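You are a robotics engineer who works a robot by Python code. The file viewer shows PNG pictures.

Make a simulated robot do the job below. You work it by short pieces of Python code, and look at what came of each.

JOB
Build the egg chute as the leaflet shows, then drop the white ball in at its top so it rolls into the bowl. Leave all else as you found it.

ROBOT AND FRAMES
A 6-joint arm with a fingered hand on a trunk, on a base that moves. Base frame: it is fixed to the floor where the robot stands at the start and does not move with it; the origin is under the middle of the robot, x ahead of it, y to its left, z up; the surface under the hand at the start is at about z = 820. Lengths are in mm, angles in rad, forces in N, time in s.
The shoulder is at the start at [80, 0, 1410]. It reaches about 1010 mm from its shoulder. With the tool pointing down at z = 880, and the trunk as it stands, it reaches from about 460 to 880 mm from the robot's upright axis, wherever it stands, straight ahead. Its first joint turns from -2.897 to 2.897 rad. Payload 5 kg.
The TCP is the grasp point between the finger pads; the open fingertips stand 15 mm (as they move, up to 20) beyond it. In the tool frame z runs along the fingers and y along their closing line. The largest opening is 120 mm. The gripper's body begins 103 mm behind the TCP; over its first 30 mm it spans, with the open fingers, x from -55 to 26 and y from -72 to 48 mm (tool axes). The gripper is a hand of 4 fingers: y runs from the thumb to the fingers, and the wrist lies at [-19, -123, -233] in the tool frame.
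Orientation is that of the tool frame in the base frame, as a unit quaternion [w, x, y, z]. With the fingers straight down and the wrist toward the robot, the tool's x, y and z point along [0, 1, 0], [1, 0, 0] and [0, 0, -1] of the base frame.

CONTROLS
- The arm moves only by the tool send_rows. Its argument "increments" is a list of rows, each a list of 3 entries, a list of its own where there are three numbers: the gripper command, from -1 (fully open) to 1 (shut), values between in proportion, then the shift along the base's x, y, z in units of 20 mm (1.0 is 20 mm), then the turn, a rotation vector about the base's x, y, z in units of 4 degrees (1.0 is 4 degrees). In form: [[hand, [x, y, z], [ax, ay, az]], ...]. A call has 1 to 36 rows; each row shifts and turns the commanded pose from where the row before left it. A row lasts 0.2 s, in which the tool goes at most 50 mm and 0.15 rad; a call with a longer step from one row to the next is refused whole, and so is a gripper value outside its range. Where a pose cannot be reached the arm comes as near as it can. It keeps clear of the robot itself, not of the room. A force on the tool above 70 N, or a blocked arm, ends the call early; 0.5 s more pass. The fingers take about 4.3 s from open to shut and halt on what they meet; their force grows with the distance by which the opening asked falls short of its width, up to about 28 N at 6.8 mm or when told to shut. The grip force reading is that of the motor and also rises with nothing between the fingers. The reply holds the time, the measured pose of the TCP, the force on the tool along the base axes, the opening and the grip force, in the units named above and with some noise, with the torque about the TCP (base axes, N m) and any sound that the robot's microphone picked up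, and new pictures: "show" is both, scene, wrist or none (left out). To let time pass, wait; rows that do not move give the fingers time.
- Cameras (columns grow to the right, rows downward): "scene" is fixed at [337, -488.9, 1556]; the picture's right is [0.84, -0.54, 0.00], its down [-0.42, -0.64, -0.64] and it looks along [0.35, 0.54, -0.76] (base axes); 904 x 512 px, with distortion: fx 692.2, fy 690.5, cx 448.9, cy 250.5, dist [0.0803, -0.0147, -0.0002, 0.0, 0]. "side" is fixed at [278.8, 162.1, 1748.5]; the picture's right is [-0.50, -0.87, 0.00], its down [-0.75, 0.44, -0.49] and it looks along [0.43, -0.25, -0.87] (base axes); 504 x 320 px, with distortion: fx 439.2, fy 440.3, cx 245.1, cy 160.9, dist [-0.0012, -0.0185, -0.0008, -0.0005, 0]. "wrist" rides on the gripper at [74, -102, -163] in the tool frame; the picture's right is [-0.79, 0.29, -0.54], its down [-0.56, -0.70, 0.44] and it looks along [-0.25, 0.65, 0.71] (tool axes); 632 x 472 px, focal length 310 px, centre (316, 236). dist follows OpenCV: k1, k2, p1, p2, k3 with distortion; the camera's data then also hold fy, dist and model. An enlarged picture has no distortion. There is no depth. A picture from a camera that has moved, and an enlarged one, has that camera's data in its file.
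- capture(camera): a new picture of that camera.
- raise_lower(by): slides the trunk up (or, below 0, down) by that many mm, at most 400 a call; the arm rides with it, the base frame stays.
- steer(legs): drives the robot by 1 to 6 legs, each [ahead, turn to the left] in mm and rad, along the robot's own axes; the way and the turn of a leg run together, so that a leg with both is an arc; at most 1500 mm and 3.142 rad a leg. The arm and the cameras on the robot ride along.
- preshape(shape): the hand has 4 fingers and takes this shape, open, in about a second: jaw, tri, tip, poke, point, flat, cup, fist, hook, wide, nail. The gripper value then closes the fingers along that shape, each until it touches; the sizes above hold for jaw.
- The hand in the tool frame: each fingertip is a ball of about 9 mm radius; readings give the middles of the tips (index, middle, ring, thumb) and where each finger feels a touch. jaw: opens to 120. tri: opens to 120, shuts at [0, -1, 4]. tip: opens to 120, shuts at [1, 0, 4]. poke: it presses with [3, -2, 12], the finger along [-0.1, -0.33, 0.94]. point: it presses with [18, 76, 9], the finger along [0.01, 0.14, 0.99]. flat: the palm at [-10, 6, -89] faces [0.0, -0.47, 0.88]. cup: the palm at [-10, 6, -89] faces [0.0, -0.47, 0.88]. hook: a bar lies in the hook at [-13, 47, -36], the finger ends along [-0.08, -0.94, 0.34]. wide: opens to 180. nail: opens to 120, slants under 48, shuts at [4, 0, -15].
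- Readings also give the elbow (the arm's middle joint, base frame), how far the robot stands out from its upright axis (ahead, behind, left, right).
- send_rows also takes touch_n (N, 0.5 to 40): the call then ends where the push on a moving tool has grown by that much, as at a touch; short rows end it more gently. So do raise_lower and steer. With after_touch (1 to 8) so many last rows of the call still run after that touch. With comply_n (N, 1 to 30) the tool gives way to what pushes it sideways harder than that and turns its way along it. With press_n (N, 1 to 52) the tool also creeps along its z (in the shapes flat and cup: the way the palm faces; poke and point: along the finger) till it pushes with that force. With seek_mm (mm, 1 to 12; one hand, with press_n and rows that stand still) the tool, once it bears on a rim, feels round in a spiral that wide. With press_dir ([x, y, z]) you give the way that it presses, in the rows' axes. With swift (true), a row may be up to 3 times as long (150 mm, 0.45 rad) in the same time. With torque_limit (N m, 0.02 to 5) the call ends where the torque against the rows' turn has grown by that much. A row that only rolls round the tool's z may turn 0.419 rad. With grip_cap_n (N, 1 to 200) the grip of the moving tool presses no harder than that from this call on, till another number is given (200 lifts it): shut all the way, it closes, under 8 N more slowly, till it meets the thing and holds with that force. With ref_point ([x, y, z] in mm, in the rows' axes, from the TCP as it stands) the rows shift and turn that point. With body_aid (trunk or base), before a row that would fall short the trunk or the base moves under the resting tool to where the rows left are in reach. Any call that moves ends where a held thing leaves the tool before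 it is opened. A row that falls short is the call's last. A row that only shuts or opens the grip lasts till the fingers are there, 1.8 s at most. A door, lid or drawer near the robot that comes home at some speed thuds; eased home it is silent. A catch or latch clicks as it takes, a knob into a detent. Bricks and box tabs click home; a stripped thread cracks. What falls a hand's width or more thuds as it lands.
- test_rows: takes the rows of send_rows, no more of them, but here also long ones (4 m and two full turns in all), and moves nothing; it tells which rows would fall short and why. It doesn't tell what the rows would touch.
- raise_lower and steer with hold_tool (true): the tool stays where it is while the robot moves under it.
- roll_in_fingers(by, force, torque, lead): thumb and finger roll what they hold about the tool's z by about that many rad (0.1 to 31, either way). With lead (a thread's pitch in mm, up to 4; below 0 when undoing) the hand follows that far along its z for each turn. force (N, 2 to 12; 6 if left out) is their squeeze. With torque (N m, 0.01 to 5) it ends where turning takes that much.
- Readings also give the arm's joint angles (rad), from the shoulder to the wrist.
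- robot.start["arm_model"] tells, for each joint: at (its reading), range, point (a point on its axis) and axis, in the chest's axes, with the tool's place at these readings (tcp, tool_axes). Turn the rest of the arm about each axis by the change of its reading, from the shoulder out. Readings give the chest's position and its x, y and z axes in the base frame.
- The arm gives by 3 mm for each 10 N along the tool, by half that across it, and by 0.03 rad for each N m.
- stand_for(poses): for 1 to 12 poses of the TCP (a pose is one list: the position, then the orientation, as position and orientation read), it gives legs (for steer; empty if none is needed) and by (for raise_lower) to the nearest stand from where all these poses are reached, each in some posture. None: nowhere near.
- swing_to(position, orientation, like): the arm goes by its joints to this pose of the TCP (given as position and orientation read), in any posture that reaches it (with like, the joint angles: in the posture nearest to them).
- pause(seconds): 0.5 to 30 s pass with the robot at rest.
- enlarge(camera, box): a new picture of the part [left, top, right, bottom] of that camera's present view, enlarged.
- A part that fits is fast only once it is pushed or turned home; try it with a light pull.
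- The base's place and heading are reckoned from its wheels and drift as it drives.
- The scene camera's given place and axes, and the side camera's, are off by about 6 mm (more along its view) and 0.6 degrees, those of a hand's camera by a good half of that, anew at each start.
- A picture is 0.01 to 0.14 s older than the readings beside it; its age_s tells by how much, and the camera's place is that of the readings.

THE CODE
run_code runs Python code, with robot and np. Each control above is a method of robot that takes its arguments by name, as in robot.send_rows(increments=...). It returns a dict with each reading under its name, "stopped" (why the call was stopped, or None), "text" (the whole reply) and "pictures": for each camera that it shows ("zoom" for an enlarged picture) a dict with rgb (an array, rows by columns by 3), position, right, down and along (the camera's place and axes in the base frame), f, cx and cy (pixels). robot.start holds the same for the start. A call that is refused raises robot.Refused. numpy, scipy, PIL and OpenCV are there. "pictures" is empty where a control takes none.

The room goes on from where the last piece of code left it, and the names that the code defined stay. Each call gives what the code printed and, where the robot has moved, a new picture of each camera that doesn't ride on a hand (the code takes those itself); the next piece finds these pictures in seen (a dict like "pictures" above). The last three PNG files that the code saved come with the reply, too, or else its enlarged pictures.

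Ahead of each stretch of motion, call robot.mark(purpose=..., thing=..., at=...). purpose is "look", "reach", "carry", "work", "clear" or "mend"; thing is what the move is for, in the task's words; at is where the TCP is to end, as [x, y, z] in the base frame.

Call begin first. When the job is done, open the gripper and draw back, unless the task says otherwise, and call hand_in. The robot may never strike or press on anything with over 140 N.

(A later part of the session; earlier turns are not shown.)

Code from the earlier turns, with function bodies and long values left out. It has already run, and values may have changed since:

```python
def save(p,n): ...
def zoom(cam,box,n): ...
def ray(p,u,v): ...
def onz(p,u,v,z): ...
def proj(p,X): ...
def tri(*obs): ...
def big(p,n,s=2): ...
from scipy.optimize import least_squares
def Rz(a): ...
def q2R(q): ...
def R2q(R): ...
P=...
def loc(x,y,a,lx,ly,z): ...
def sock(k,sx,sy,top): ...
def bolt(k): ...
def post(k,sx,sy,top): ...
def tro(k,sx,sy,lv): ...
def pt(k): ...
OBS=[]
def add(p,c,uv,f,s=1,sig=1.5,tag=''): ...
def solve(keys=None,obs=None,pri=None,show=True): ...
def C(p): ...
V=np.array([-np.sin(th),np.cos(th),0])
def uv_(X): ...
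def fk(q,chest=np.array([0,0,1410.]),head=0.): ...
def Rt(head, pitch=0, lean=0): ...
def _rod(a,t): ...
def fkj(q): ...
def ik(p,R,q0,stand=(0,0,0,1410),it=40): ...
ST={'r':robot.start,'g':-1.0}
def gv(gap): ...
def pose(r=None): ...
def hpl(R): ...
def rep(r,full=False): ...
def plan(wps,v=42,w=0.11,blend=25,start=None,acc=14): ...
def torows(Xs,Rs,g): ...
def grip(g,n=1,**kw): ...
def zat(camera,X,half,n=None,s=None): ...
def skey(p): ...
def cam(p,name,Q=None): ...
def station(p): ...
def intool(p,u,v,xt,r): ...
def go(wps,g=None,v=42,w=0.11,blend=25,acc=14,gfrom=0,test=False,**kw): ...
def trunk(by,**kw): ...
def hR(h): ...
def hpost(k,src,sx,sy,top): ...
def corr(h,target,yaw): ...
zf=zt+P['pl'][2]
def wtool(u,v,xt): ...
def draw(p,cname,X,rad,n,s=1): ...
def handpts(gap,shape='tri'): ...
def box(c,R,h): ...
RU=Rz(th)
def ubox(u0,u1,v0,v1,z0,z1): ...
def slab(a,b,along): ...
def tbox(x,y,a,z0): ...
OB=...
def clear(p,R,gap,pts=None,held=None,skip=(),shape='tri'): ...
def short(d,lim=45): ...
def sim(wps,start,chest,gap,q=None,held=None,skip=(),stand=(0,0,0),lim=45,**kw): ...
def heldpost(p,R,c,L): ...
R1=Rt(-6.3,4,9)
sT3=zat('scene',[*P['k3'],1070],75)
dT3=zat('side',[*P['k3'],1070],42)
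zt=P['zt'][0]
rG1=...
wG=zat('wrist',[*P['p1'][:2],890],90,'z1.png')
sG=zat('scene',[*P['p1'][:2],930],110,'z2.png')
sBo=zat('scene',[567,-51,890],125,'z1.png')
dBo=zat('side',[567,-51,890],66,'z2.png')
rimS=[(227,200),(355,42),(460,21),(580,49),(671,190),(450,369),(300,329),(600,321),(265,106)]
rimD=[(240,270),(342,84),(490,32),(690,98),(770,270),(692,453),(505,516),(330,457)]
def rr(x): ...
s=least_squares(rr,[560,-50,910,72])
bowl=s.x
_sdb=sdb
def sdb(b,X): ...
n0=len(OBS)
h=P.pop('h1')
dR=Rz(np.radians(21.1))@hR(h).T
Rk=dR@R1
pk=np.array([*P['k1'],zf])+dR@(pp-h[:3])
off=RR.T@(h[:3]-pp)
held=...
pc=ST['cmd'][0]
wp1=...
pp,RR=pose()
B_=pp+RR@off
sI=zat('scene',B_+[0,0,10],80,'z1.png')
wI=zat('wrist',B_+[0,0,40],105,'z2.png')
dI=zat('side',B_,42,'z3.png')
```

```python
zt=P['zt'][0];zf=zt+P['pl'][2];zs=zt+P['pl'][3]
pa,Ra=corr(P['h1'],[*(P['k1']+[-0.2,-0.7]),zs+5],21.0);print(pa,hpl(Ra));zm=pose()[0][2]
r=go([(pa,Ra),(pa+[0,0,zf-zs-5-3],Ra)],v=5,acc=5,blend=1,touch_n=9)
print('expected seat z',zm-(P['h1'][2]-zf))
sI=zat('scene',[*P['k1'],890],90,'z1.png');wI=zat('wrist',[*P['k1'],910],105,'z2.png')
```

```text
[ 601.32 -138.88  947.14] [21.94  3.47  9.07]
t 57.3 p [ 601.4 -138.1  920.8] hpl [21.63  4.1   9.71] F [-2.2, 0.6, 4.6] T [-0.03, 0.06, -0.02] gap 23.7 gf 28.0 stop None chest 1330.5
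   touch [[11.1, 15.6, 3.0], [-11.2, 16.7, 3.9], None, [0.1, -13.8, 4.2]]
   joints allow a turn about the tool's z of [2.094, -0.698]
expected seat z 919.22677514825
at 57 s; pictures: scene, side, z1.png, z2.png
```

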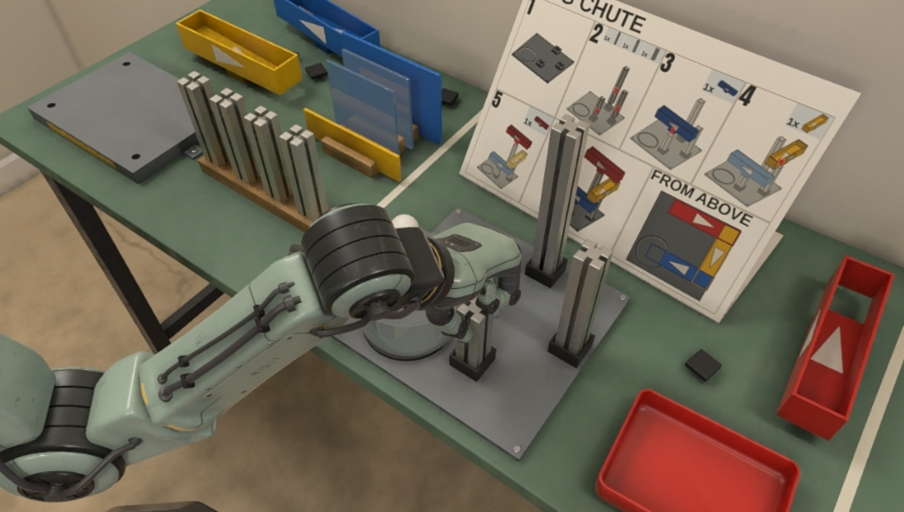

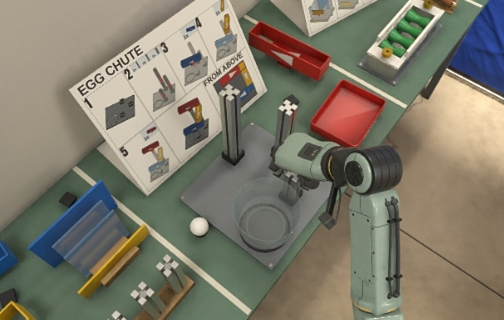

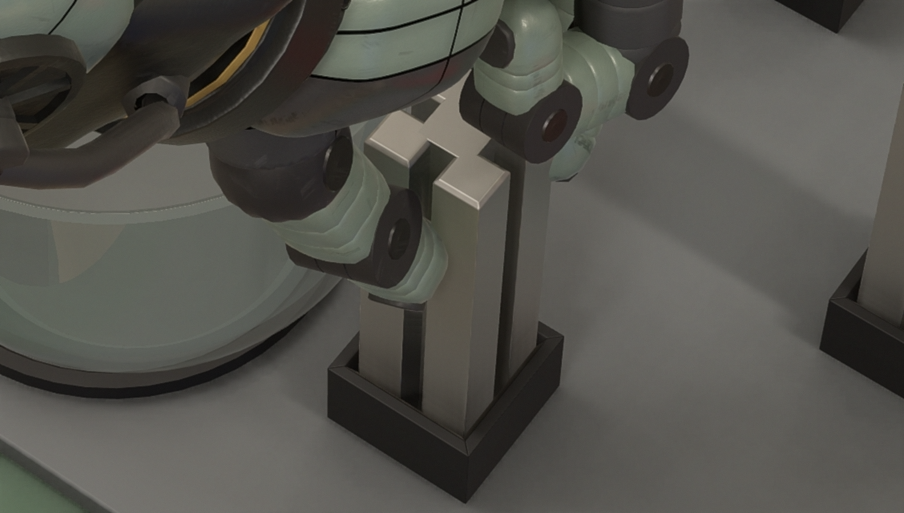

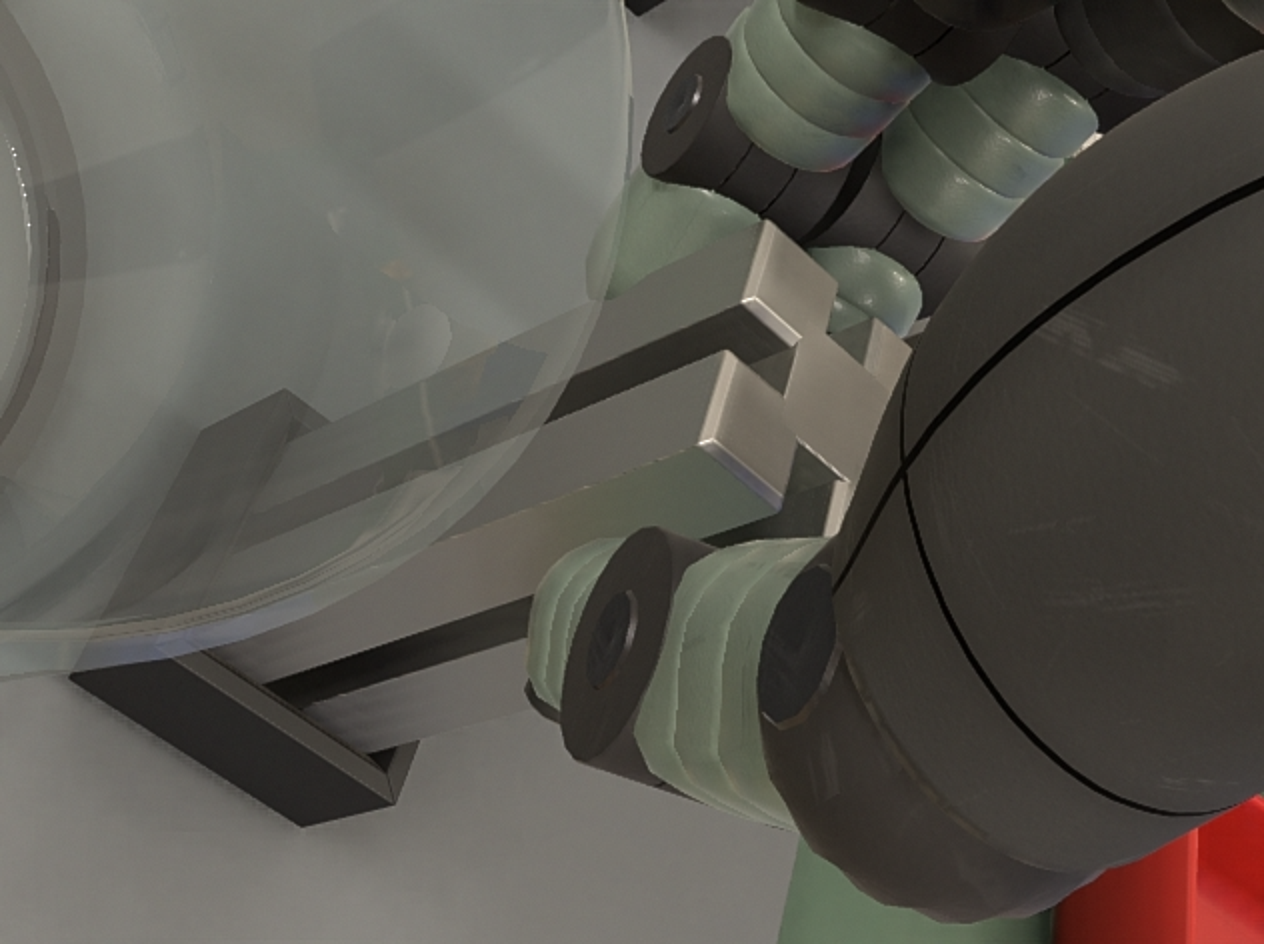

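```python
P['t1']=np.array([*P['k1'],21,118.6]);n0=len(OBS)
for uv,sg in [((479,210),(-1,-1,1)),((365,143),(-1,1,1))]: add(sI,'scene',uv,post('t1',*sg),tag='t1')
for uv,sg in [((764,218),(1,1,1)),((698,444),(-1,1,1))]: add(wI,'wrist',uv,post('t1',*sg),2,2,'t1')
solve(['t1'],OBS[n0:],[]);del OBS[n0:];print('expected',P['pl'][2]+P['p1'][3])
OB['t1']=box([*P['k1'],zt+59.3],RU,[15,15,59.3]);OB['B']=tbox(*P['B'][:3],zt);print(P['B'])
RB=Rt(P['B'][2]-90,19,0);pB=loc(*P['B'][:3],-14,0.5,zt+69-22)-RB@[0,0,4];print(pB)
nB=Rz(np.radians(P['B'][2]-90))@[1,0,0]
pc,Rc=ST['cmd']
wpB=[([pc[0],pc[1],1020],Rc),([665,170,1055],Rt(18,12,4)),(pB-45*nB+[0,-40,175],RB),(pB-14*nB+[0,0,110],RB),(pB-8*nB+[0,0,62],RB)]
q=sim(wpB,ST['cmd'],1331,46,blend=20)
q=sim([(pB+[0,0,30],RB),(pB,RB)],wpB[-1],1331,64,q,blend=4)
print(short(clear(pB,RB,64)));print((pB+handpts(64)[:11,:3]@RB.T-[*P['B'][:2],zt])@Rz(np.radians(P['B'][2]-90)))
```

```text
t1 [ 601.22 -139.58   21.33  120.1 ] +- [0.3  0.25 0.73 0.42]
rms 0.32584523447270475
expected 118.39781691659236
[759.26 560.32 103.   225.47]
[760.66 546.28 871.23]
err 0.3 margin 0.10 {'wall': (14, 10, 1.0), 'bowl': (9, 4, 0.0), 'B': (24, 0, 1.0), 't1': (7, 4, 0.0)} q [-0.78  0.91  0.    0.78 -0.6  -0.88  0.74]
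err 0.3 margin 0.34 {'wall': (4, 9, 0.5), 'table': (26, 0, 1.0), 'rack': (35, 40, 1.0), 'Y': (44, 2, 1.0), 'B': (2, 4, 0.83)} q [-0.77  1.02  0.    0.37 -0.79 -0.65  1.01]
{'wall': (4, 9), 'table': (26, 0), 'Y': (44, 2), 'B': (2, 4)}
[[-39.59 -14.    34.6 ]
 [-53.98 -14.    57.14]
 [-69.18 -14.    97.39]
 [-76.91 -14.   130.68]
 [ 38.59  -3.    59.4 ]
 [ 39.75  -3.    76.72]
 [ 35.93  -3.   105.02]
 [  0.46  -4.   142.51]
 [ 38.59 -25.    59.4 ]
 [ 47.47 -25.    76.21]
 [ 45.97 -26.   112.71]]
at 57 s; pictures: none, as the robot has not moved
```

```python
robot.mark(purpose='clear',thing='short post',at=[601,-139,1020])
ST['g']=gv(46);r=robot.send_rows(increments=[[gv(46),[0,0,0],[0,0,0]]]);rep(r)
robot.mark(purpose='reach',thing='blue trough',at=[float(x) for x in pB])
go(wpB,blend=20,g=gv(63),gfrom=5,acc=11)
print(ST['cmd'][0],ST['r']['fingertips'],ST['r']['elbow'])
W5=robot.capture(camera='wrist')['pictures']['wrist'];big(W5,'z1.png')
sT1=zat('scene',[*P['k1'],930],75,'z2.png');dT1=zat('side',[*P['k1'],930],42,'z3.png')
```

```text
t 59.6 p [ 600.8 -139.4  920.7] hpl [21.79  4.22  9.49] F [-0.8, 0.3, -0.8] T [0.01, -0.02, -0.01] gap 46.3 gf 0.1 stop None chest 1331.5
   mean force [-0.16, 0.1, -0.01]
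   joints allow a turn about the tool's z of [2.094, -0.698]
t 64.9 p [752.6 544.9 932.5] hpl [13.01 19.21  0.47] F [0.2, -0.9, 0.0] T [0.01, -0.03, 0.0] gap 61.6 gf 0.1 stop None chest 1330.0
   joints allow a turn about the tool's z of [0.349, -1.222]
[752.86 544.48 933.23] [[11.2, 39.6, 5.0], [-10.8, 40.3, 3.9], [-33.4, -7.9, -66.2], [-0.8, -41.7, 4.4]] [324.2, 245.3, 1111.8]
at 65 s; pictures: scene, side, z1.png, z2.png, z3.png
```

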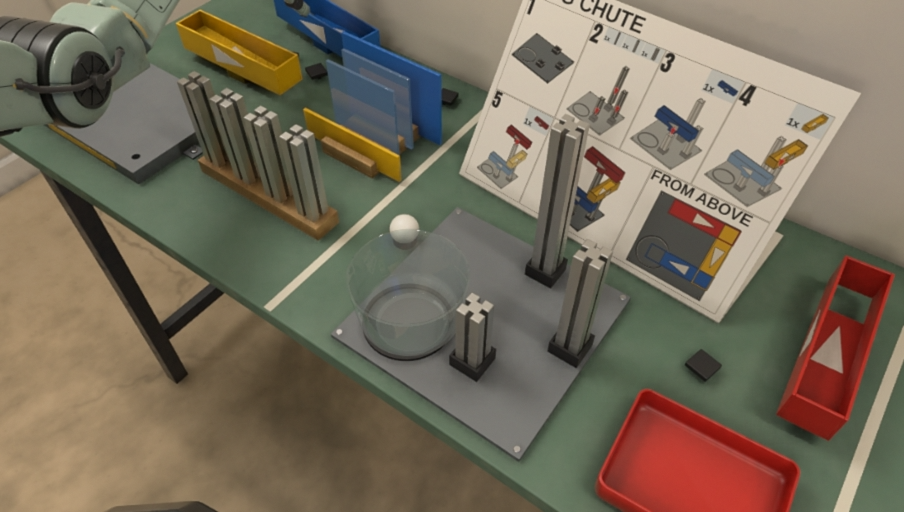

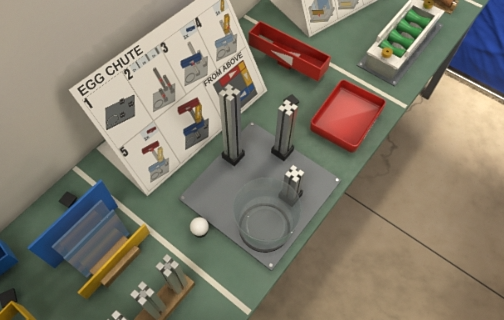

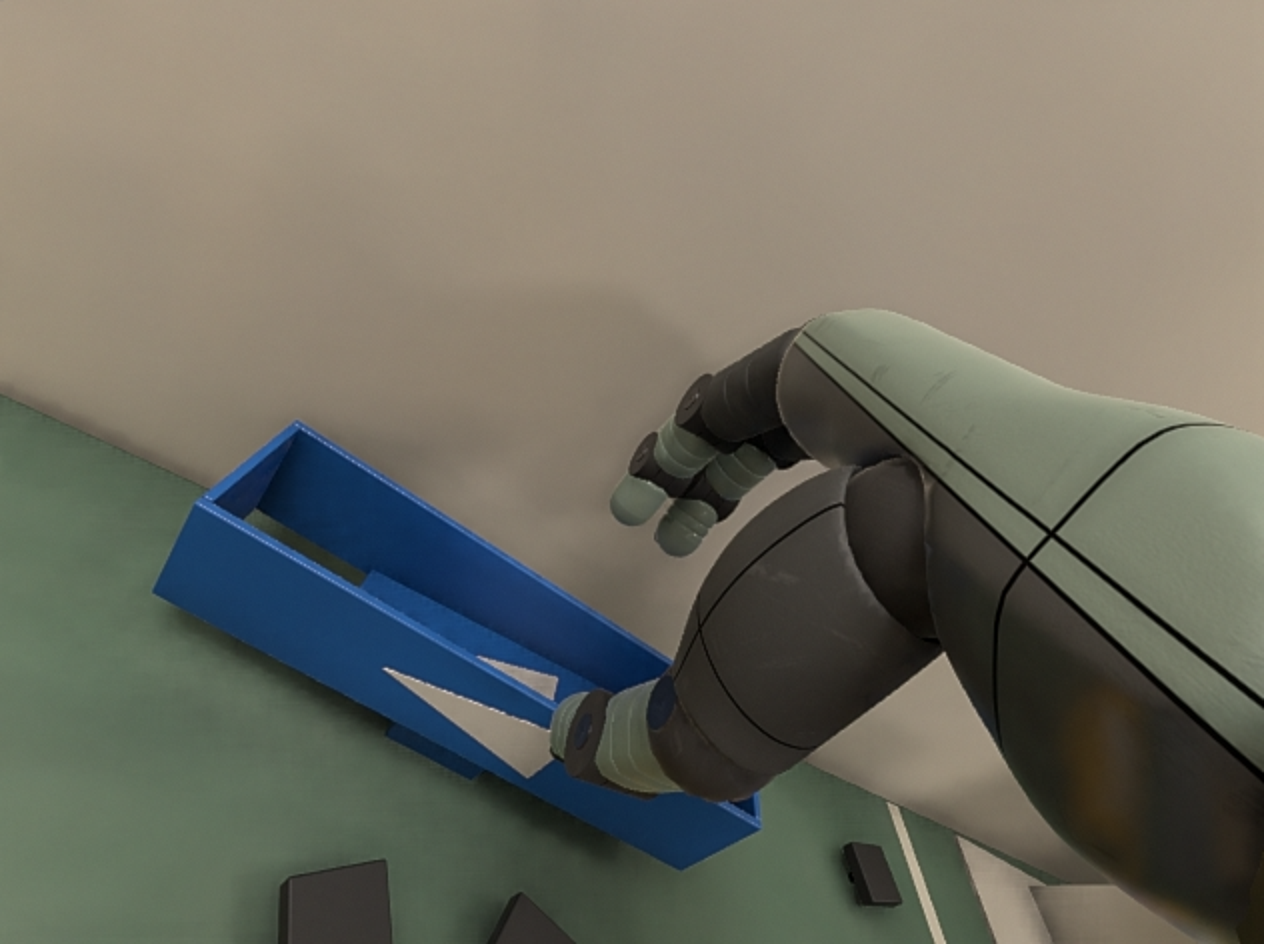

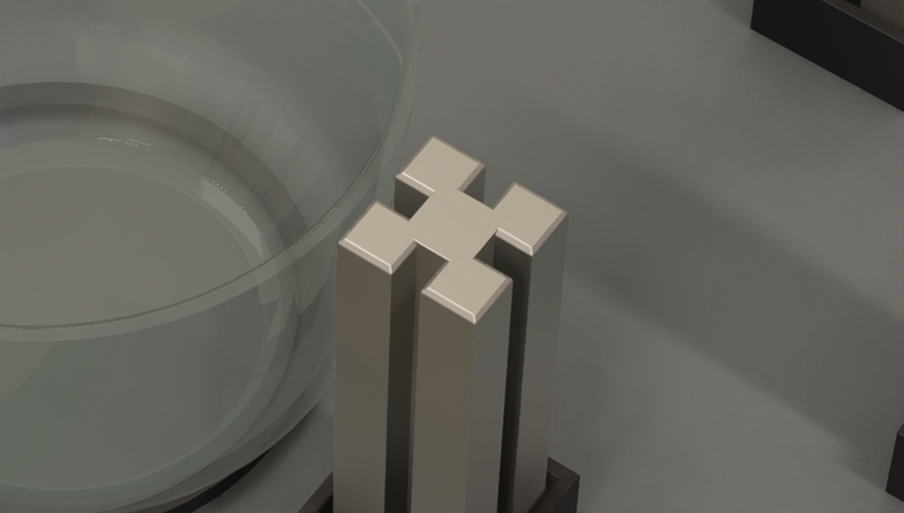

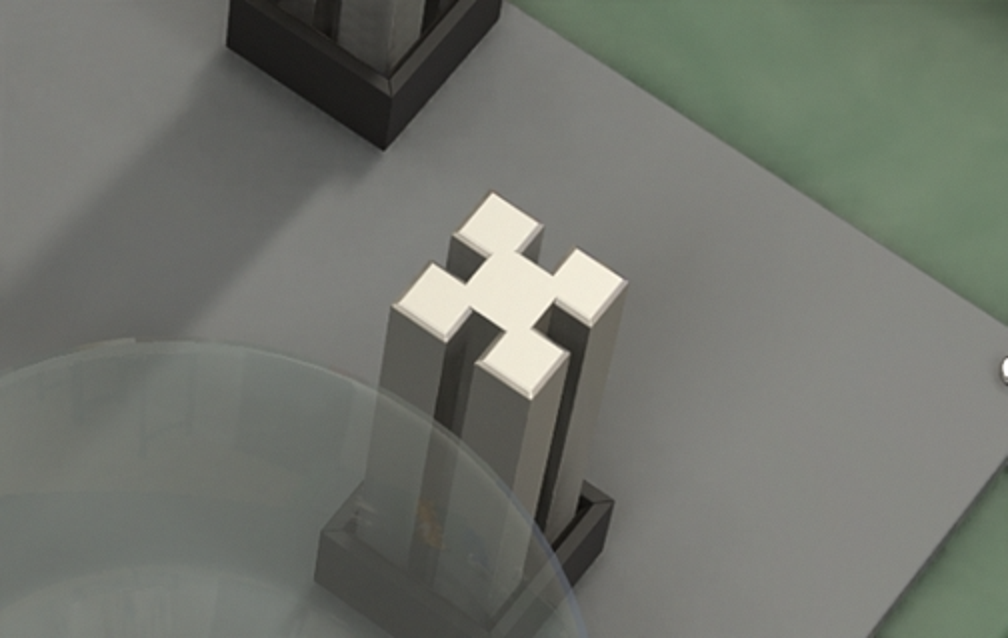

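```python
for uv,sg in [((433,136),(1,1,1)),((568,212),(1,-1,1)),((474,324),(-1,-1,1)),((338,243),(-1,1,1))]: add(sT1,'scene',uv,post('t1',*sg),tag='t1')
for uv,sg in [((492,191),(1,-1,1)),((630,282),(-1,-1,1)),((531,400),(-1,1,1)),((391,306),(1,1,1))]: add(dT1,'side',uv,post('t1',*sg),2,1,'t1')
station(W5)
for uv,sg in [((297,421),(1,-1,2)),((196,502),(1,1,2)),((152,592),(1,1,1)),((761,828),(-1,1,2)),((681,870),(-1,1,1)),((385,736),(1,1,0)),((472,781),(-1,1,0))]: add(W5,'wrist',uv,tro('B',*sg),2,.6,'B5')
solve(show=False)
for k in ['wrist','zt','k1','t1','B','td',skey(W5)]: print(k,P[k])
zt=P['zt'][0]
for q in [(0,394),(208,488),(805,763),(955,833)]: print('edge',uv_(onz(C(W5),q[0]/2,q[1]/2,zt)))
big(dT3,'z1.png')
```

```text
wrist [-0.88 -2.56 -2.77 -0.23  0.06 -0.29]
zt [820.32]
k1 [ 601.21 -138.5 ]
t1 [ 601.36 -138.49   21.07  118.9 ]
B [759.17 560.33 103.02 225.4 ]
td [52.75 22.   69.2  40.02]
n5880_5855_10530 [ 0.19 -0.24  0.03  0.04  0.05 -0.01]
edge [966.63 452.4  820.32]
edge [967.41 377.84 820.32]
edge [967.34   7.89 820.32]
edge [ 966.54 -155.79  820.32]
at 65 s; pictures: z1.png
```

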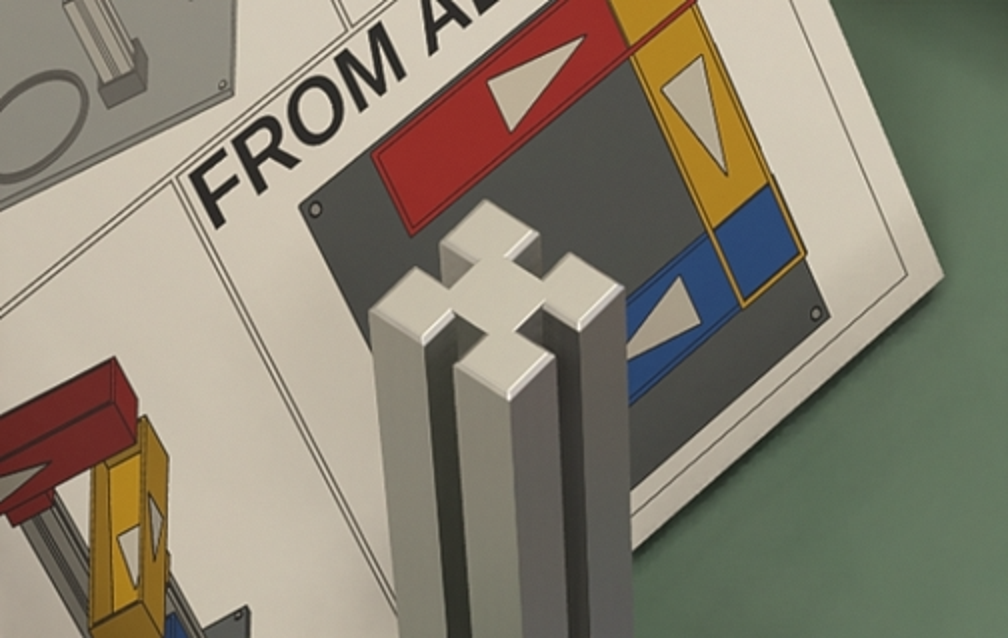

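```python
P['t3']=np.array([*P['k3'],21,255.])
for uv,sg in [((425,161),(1,1,1)),((572,224),(1,-1,1)),((487,315),(-1,-1,1)),((339,248),(-1,1,1))]: add(sT3,'scene',uv,post('t3',*sg),tag='t3')
for uv,sg in [((486,198),(1,-1,1)),((626,288),(-1,-1,1)),((509,402),(-1,1,1)),((368,311),(1,1,1))]: add(dT3,'side',uv,post('t3',*sg),2,1,'t3')
solve(show=False);print(P['t3'],P['k3'],P['pl'][2]+P['p3'][3])
tgt=pB+0.5*nB+[0,0,0.7]
r=go([(tgt+[0,0,28],RB),(tgt,RB)],v=10,acc=6,blend=4,touch_n=3.5)
if r['stopped'] is None:
    rGB=grip(1.0,2,grip_cap_n=16)
W6=robot.capture(camera='wrist')['pictures']['wrist'];big(W6,'z1.png')
sG=zat('scene',[*P['B'][:2],870],85,'z2.png')
```

```text
[759.63 -76.81  20.81 255.12] [759.69 -77.01] 254.6517150047913
t 67.9 p [760.7 546.4 872.6] hpl [13.  19.3  0.4] F [0.2, 0.2, -0.4] T [0.0, 0.02, 0.02] gap 61.6 gf 0.1 stop None chest 1330.0
   joints allow a turn about the tool's z of [0.0, -0.873]
t 69.4 p [760.5 546.3 872.7] hpl [13.03 19.28  0.57] F [0.8, -0.2, 0.1] T [0.0, 0.0, 0.0] gap 51.3 gf 15.8 stop None chest 1330.0
   mean force [-0.34, 0.02, 0.05]
   touch [[10.4, 29.2, 1.9], [-10.8, 29.0, 2.4], None, [0.2, -29.1, 6.6]]
   joints allow a turn about the tool's z of [0.0, -0.873]
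  tips [[11.0, 35.2, 4.6], [-10.5, 35.9, 4.4], [-32.9, -6.8, -73.7], [-0.6, -36.1, 3.8]]
at 69 s; pictures: scene, side, z1.png, z2.png
```

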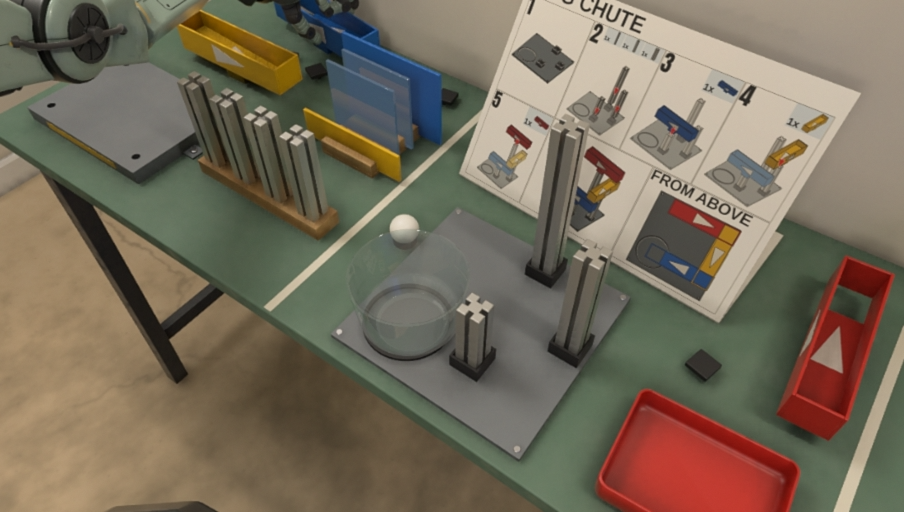

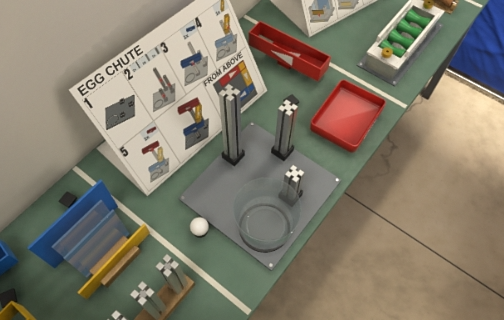

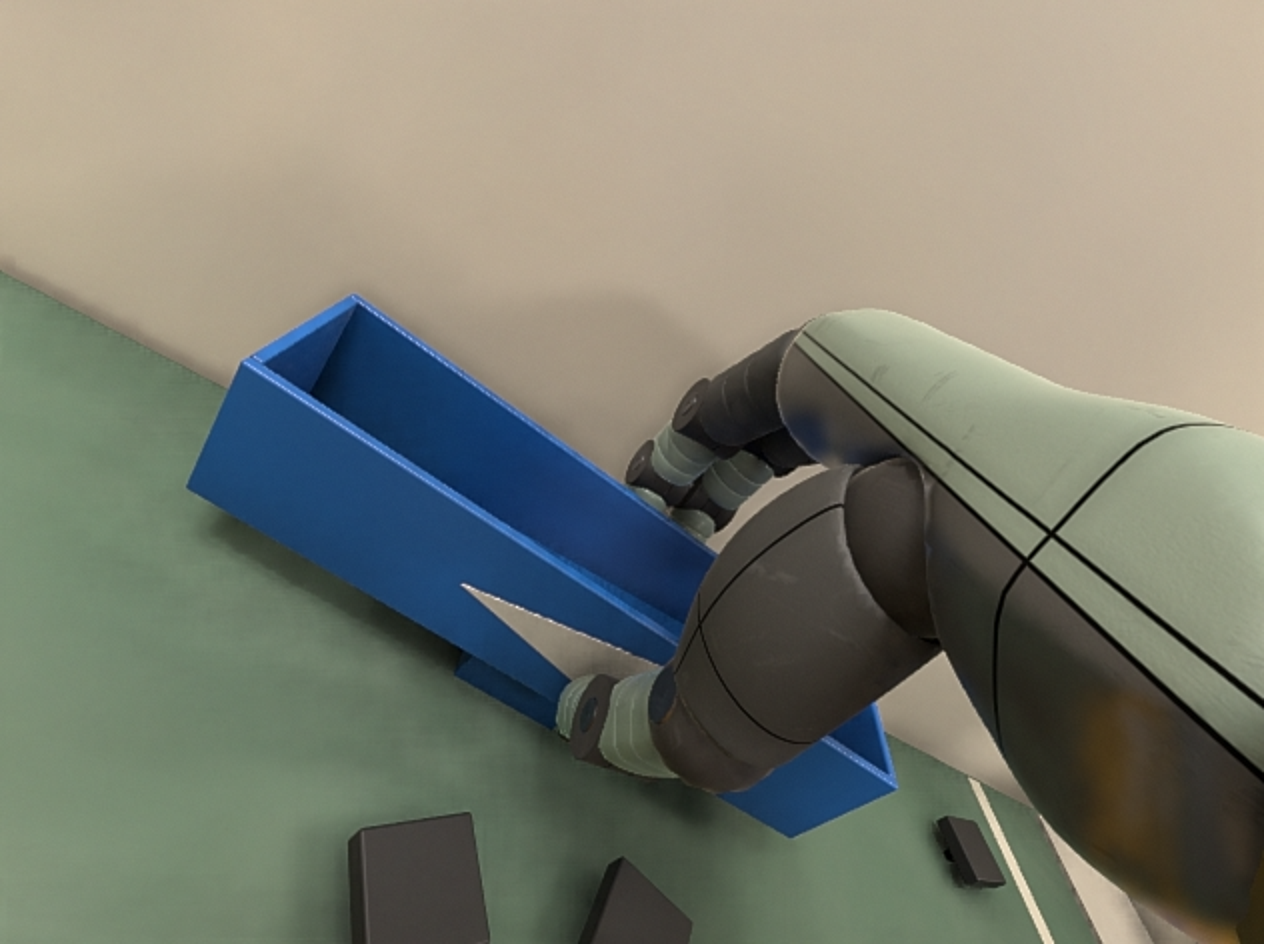

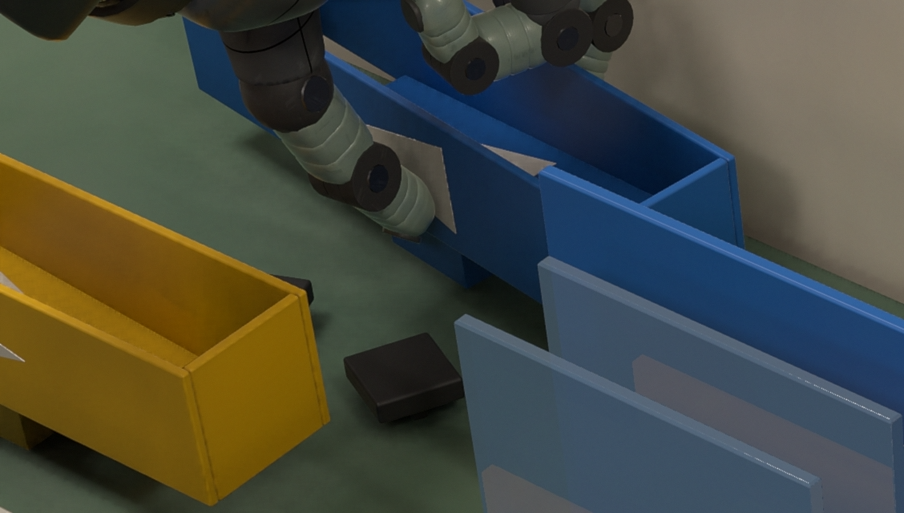

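```python
def htro(k,sx,sy,lv):
    if lv==0: return lambda Q: Q[k][:3]+hR(Q[k])@np.array([sx*Q['td'][3]/2,sy*Q['td'][3]/2,0])
    return lambda Q: Q[k][:3]+hR(Q[k])@np.array([sx*225.3/2,sy*Q['td'][0]/2,Q['td'][lv]])
def fitheld(h0,items,pri=[],extra=[]):
    P['hh']=np.array(h0,float);n0=len(OBS)
    for p,c,s,sig,L in items:
        for uv,sg in L: add(p,c,uv,htro('hh',*sg) if not callable(sg) else sg,s,sig,'hh')
    o=OBS[n0:];del OBS[n0:]
    solve(['hh']+extra,o,pri+[lambda Q,k=k:Q[k]/np.array([.6,.6,.6,.1,.1,.1]) for k in extra]);return P.pop('hh')
h=fitheld([*P['B'][:2],zt,103,0,0],[(W6,'wrist',2,.7,[((354,294),(1,-1,2)),((243,362),(1,1,2)),((187,486),(1,1,1)),((897,789),(-1,1,2)),((791,838),(-1,1,1)),((454,675),(1,1,0))]),(sG,'scene',1,2,[((735,157),(-1,-1,2)),((198,89),(1,1,1)),((467,288),(-1,1,0))])])
pp,RR=pose(rGB)
def heldtro(h,pp,RR):
    L=[[x,sy*26.4,z] for x in np.linspace(-112.7,112.7,13) for sy in(-1,1) for z in (22,45,69)]+[[a*20,b*20,0] for a in(-1,0,1) for b in(-1,0,1) if a or b]
    return np.array([[*(RR.T@(h[:3]+hR(h)@l-pp)),0] for l in L])
held=heldtro(h,pp,RR);offB=RR.T@(h[:3]-pp);RhB=RR.T@hR(h)
dR=Rz(np.radians(111.1))@hR(h).T;Rk=dR@RB;ztop=zt+P['t1'][3];pk=np.array([*P['t1'][:2],ztop+15])+dR@(pp-h[:3]);print(pk,hpl(Rk))
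pc=ST['cmd'][0]
wp=[(pc+[0,0,35],RB),(pc-45*nB+[0,0,195],RB),([640,200,1082],Rt(18,19)),(pk+25*V+[0,0,62],Rk),(pk+[0,0,35],Rk),(pk,Rk)]
q=sim(wp,ST['cmd'],1330,52,None,held,skip=('table','B'),blend=16)
```

```text
hh [759.76 557.83 821.38 103.14   0.5   -1.41] +- [0.38 0.2  0.37 0.25 0.26 0.37]
rms 1.0047565033194124
[ 604.88 -149.19 1005.61] [21.01 17.51  0.17]
err 0.3 margin 0.18 {'wall': (5, 10, 0.0), 'rack': (36, 126, 0.0), 'bowl': (28, 120, 1.0), 't2': (43, 36, 0.89), 't1': (16, 115, 1.0)} q [ 0.58  0.34  0.    2.08  0.73 -1.7  -0.57]
at 69 s; pictures: none, as the robot has not moved
```

```python
robot.mark(purpose='carry',thing='blue trough',at=[float(pk[0]),float(pk[1]),969])
go(wp,blend=16,v=38,acc=8)
pp,RR=pose();B_=pp+RR@offB;print(B_)
W7=robot.capture(camera='wrist')['pictures']['wrist'];big(W7,'z1.png')
sI=zat('scene',B_+[0,0,25],160,'z2.png');dI=zat('side',B_+[0,0,25],90,'z3.png')
```

```text
t 75.9 p [ 604.  -149.4 1003.9] hpl [20.87 17.85  0.56] F [0.9, 0.0, -0.9] T [0.03, -0.02, 0.04] gap 51.3 gf 15.7 stop None chest 1331.2
   touch [[11.1, 28.1, 1.9], [-10.4, 28.6, 2.8], None, [0.4, -28.7, 6.3]]
   joints allow a turn about the tool's z of [1.745, -0.698]
[ 600.49 -138.53  952.55]
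at 76 s; pictures: scene, side, z1.png, z2.png, z3.png
```

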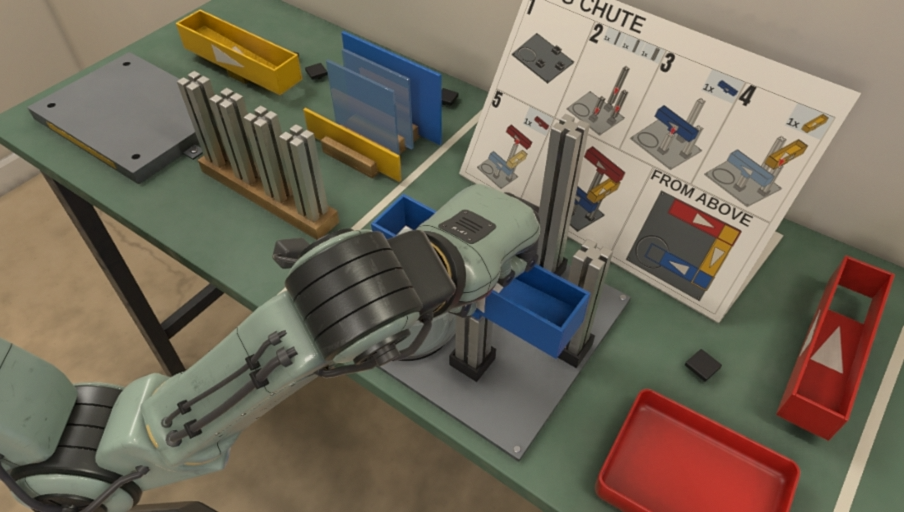

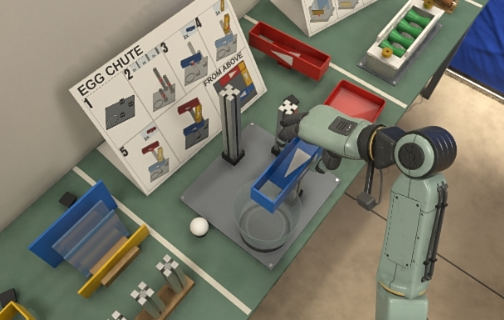

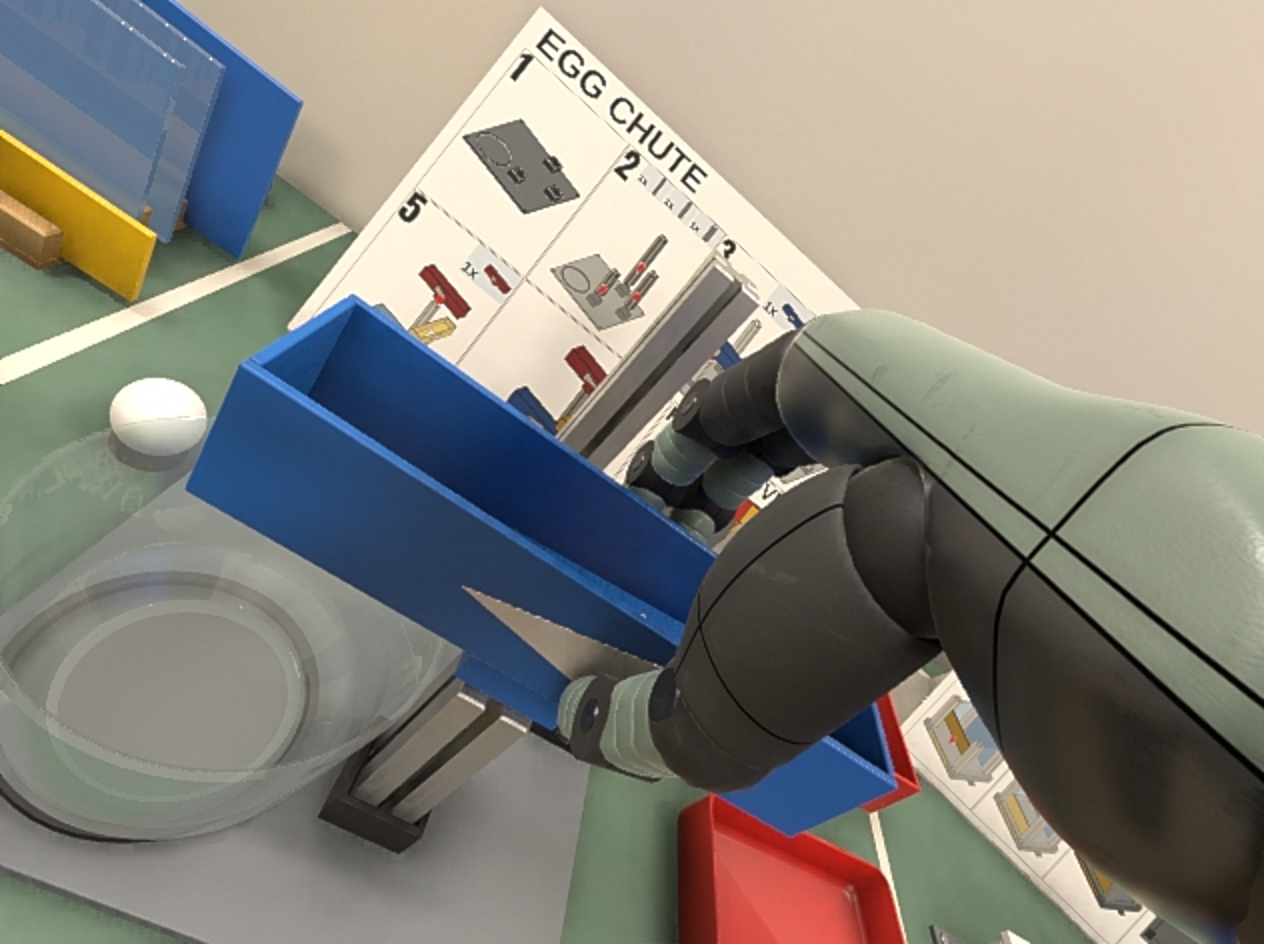

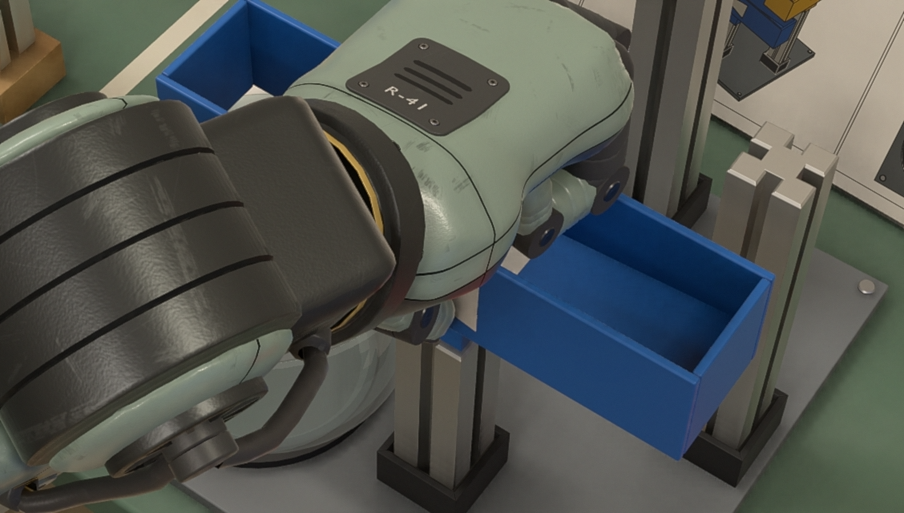

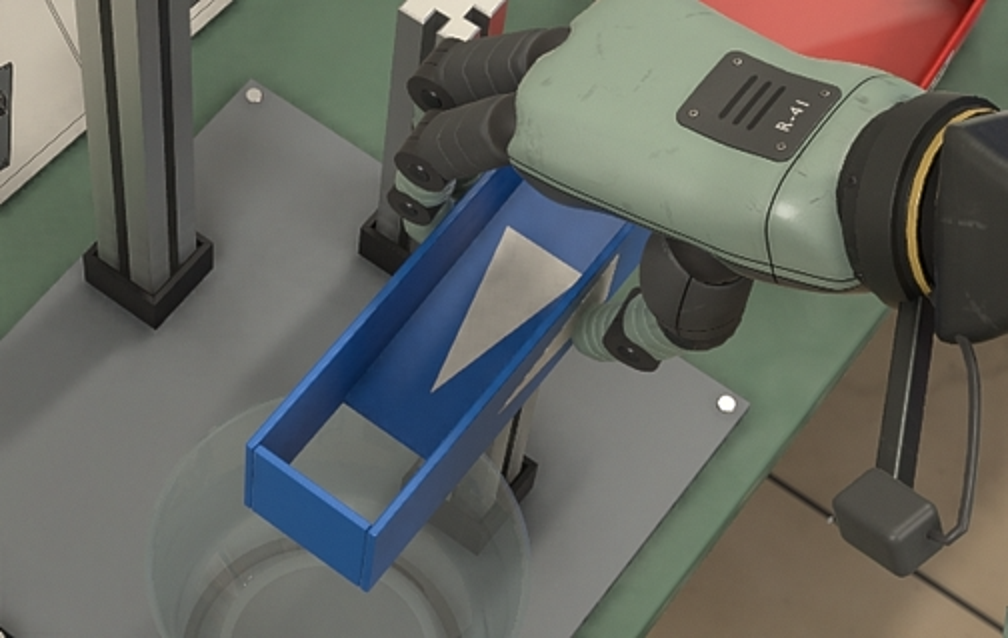

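```python
wI=zat('wrist',B_+[0,0,-35],75,'z1.png');sI2=zat('scene',B_-60*V+[0,0,30],85,'z2.png')
station(W7)
IT=[(W7,'wrist',2,.7,[((353,295),(1,-1,2)),((242,364),(1,1,2)),((187,489),(1,1,1)),((897,787),(-1,1,2)),((790,836),(-1,1,1)),((454,676),(1,1,0))]),
(sI,'scene',1,1.2,[((156,78),(1,1,2)),((774,277),(-1,-1,2)),((696,383),(-1,1,2)),((679,461),(-1,1,1)),((460,353),(-1,1,0))]),
(dI,'side',2,.8,[((246,445),(1,-1,2)),((372,539),(1,1,2)),((245,503),(1,-1,1)),((365,593),(1,1,1))])]
h=fitheld([*B_,111,0,0],IT,extra=[skey(W7)]);print(h[:2]-P['t1'][:2])
```

```text
hh [ 601.1  -136.01  952.73  111.15    0.04   -0.16] +- [0.29 0.33 0.39 0.14 0.2  0.26]
n4394_-1305_11268 [ 0.02 -0.19 -0.11  0.01  0.    0.  ] +- [0.41 0.36 0.42 0.08 0.09 0.09]
rms 0.561483193944054
[-0.26  2.48]
at 76 s; pictures: z1.png, z2.png
```

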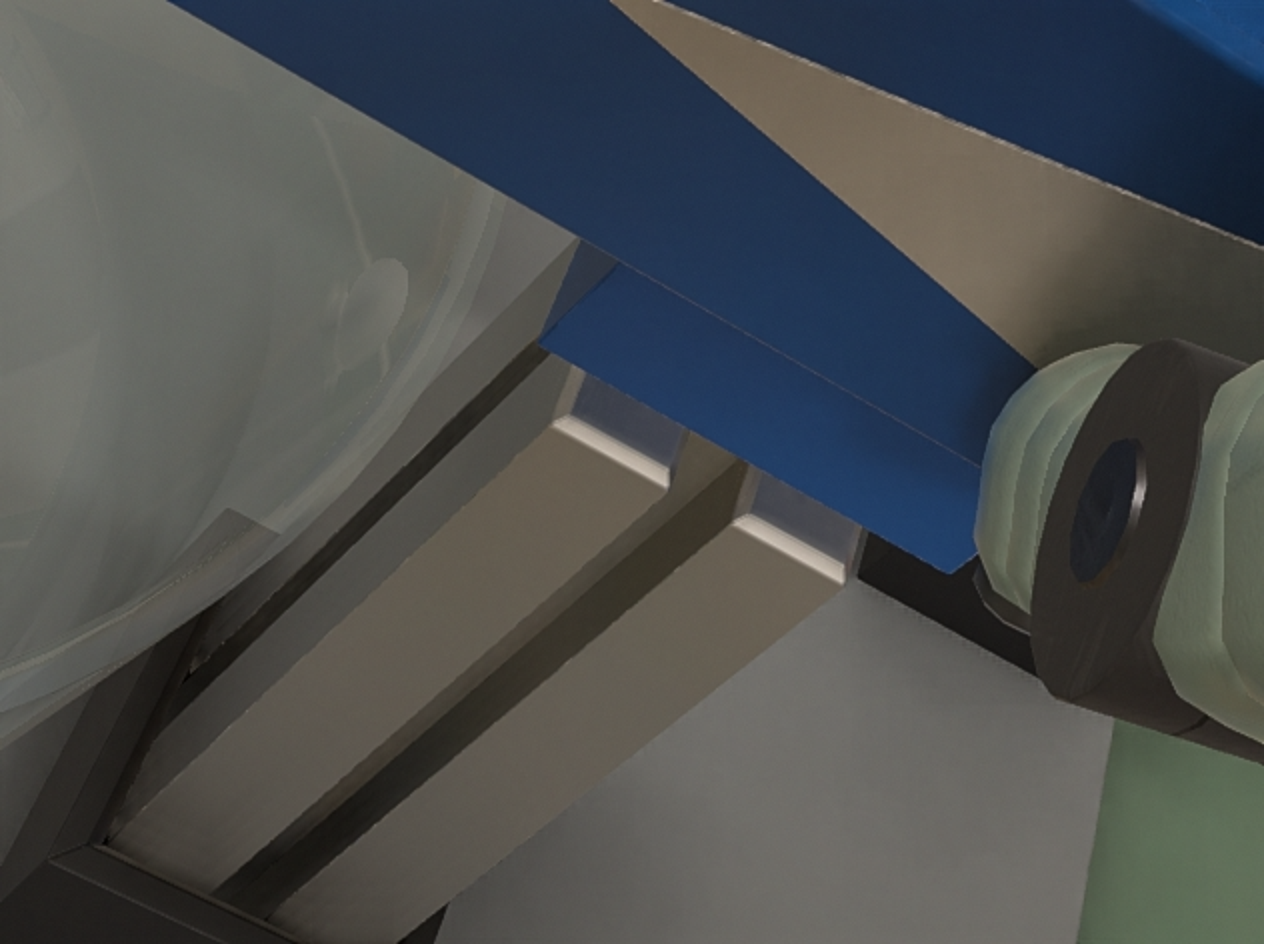

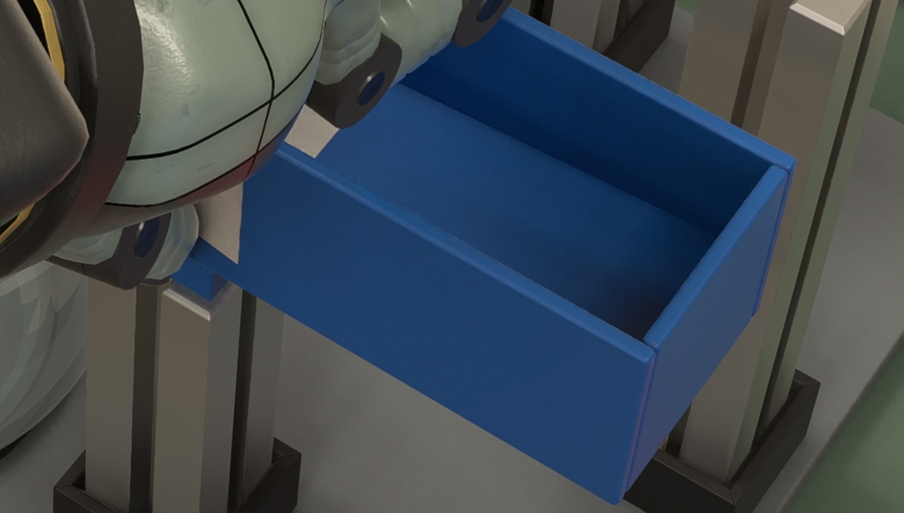

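```python
IT+=[(wI,'wrist',2,1,[((538,343),(1,1,0)),((949,574),(-1,1,0)),((551,425),post('t1',-1,1,1)),((845,585),post('t1',-1,-1,1)),((50,860),sock('k1',-1,1,1))]),
(sI2,'scene',1,1.5,[((796,161),(-1,-1,2)),((651,363),(-1,1,2)),((617,506),(-1,1,1)),((210,302),(-1,1,0))])]
h=fitheld([*B_,111,0,0],IT,extra=[skey(W7)]);d=h[:2]-P['t1'][:2];print(d)
assert np.linalg.norm(d)<4
pa,Ra=corr(h,[*(P['t1'][:2]+[0,0.4]),ztop+5],111.1);print(pa,hpl(Ra));zm=pose()[0][2]
r=go([(pa,Ra),(pa+[0,0,-5-22-3],Ra)],v=5,acc=5,blend=1,touch_n=6)
print('depth',ztop-(h[2]-(zm-pose()[0][2])))
wI=zat('wrist',[*P['k1'],905],85,'z1.png');sI=zat('scene',[*P['k1'],950],160,'z2.png');dI=zat('side',[*P['k1'],950],90,'z3.png')
```

```text
hh [ 601.24 -135.88  952.7   111.26    0.22   -0.15] +- [0.19 0.14 0.26 0.09 0.12 0.17]
n4394_-1305_11268 [ 0.14 -0.23 -0.    0.02 -0.    0.02] +- [0.32 0.32 0.33 0.07 0.07 0.06]
rms 0.6295337402650091
[-0.11  2.6 ]
[ 605.09 -151.19  997.18] [20.9  17.3   0.34]
t 78.2 p [ 606.  -152.   967.6] hpl [21.06 18.07  0.72] F [0.0, -0.8, 3.5] T [-0.04, 0.06, 0.0] gap 51.3 gf 16.0 stop None chest 1331.3
   touch [[11.4, 29.1, 2.1], [-10.4, 28.7, 2.1], None, [-1.2, -29.4, 6.7]]
   joints allow a turn about the tool's z of [1.92, -0.873]
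depth 22.82537004437893
at 78 s; pictures: scene, side, z1.png, z2.png, z3.png
```

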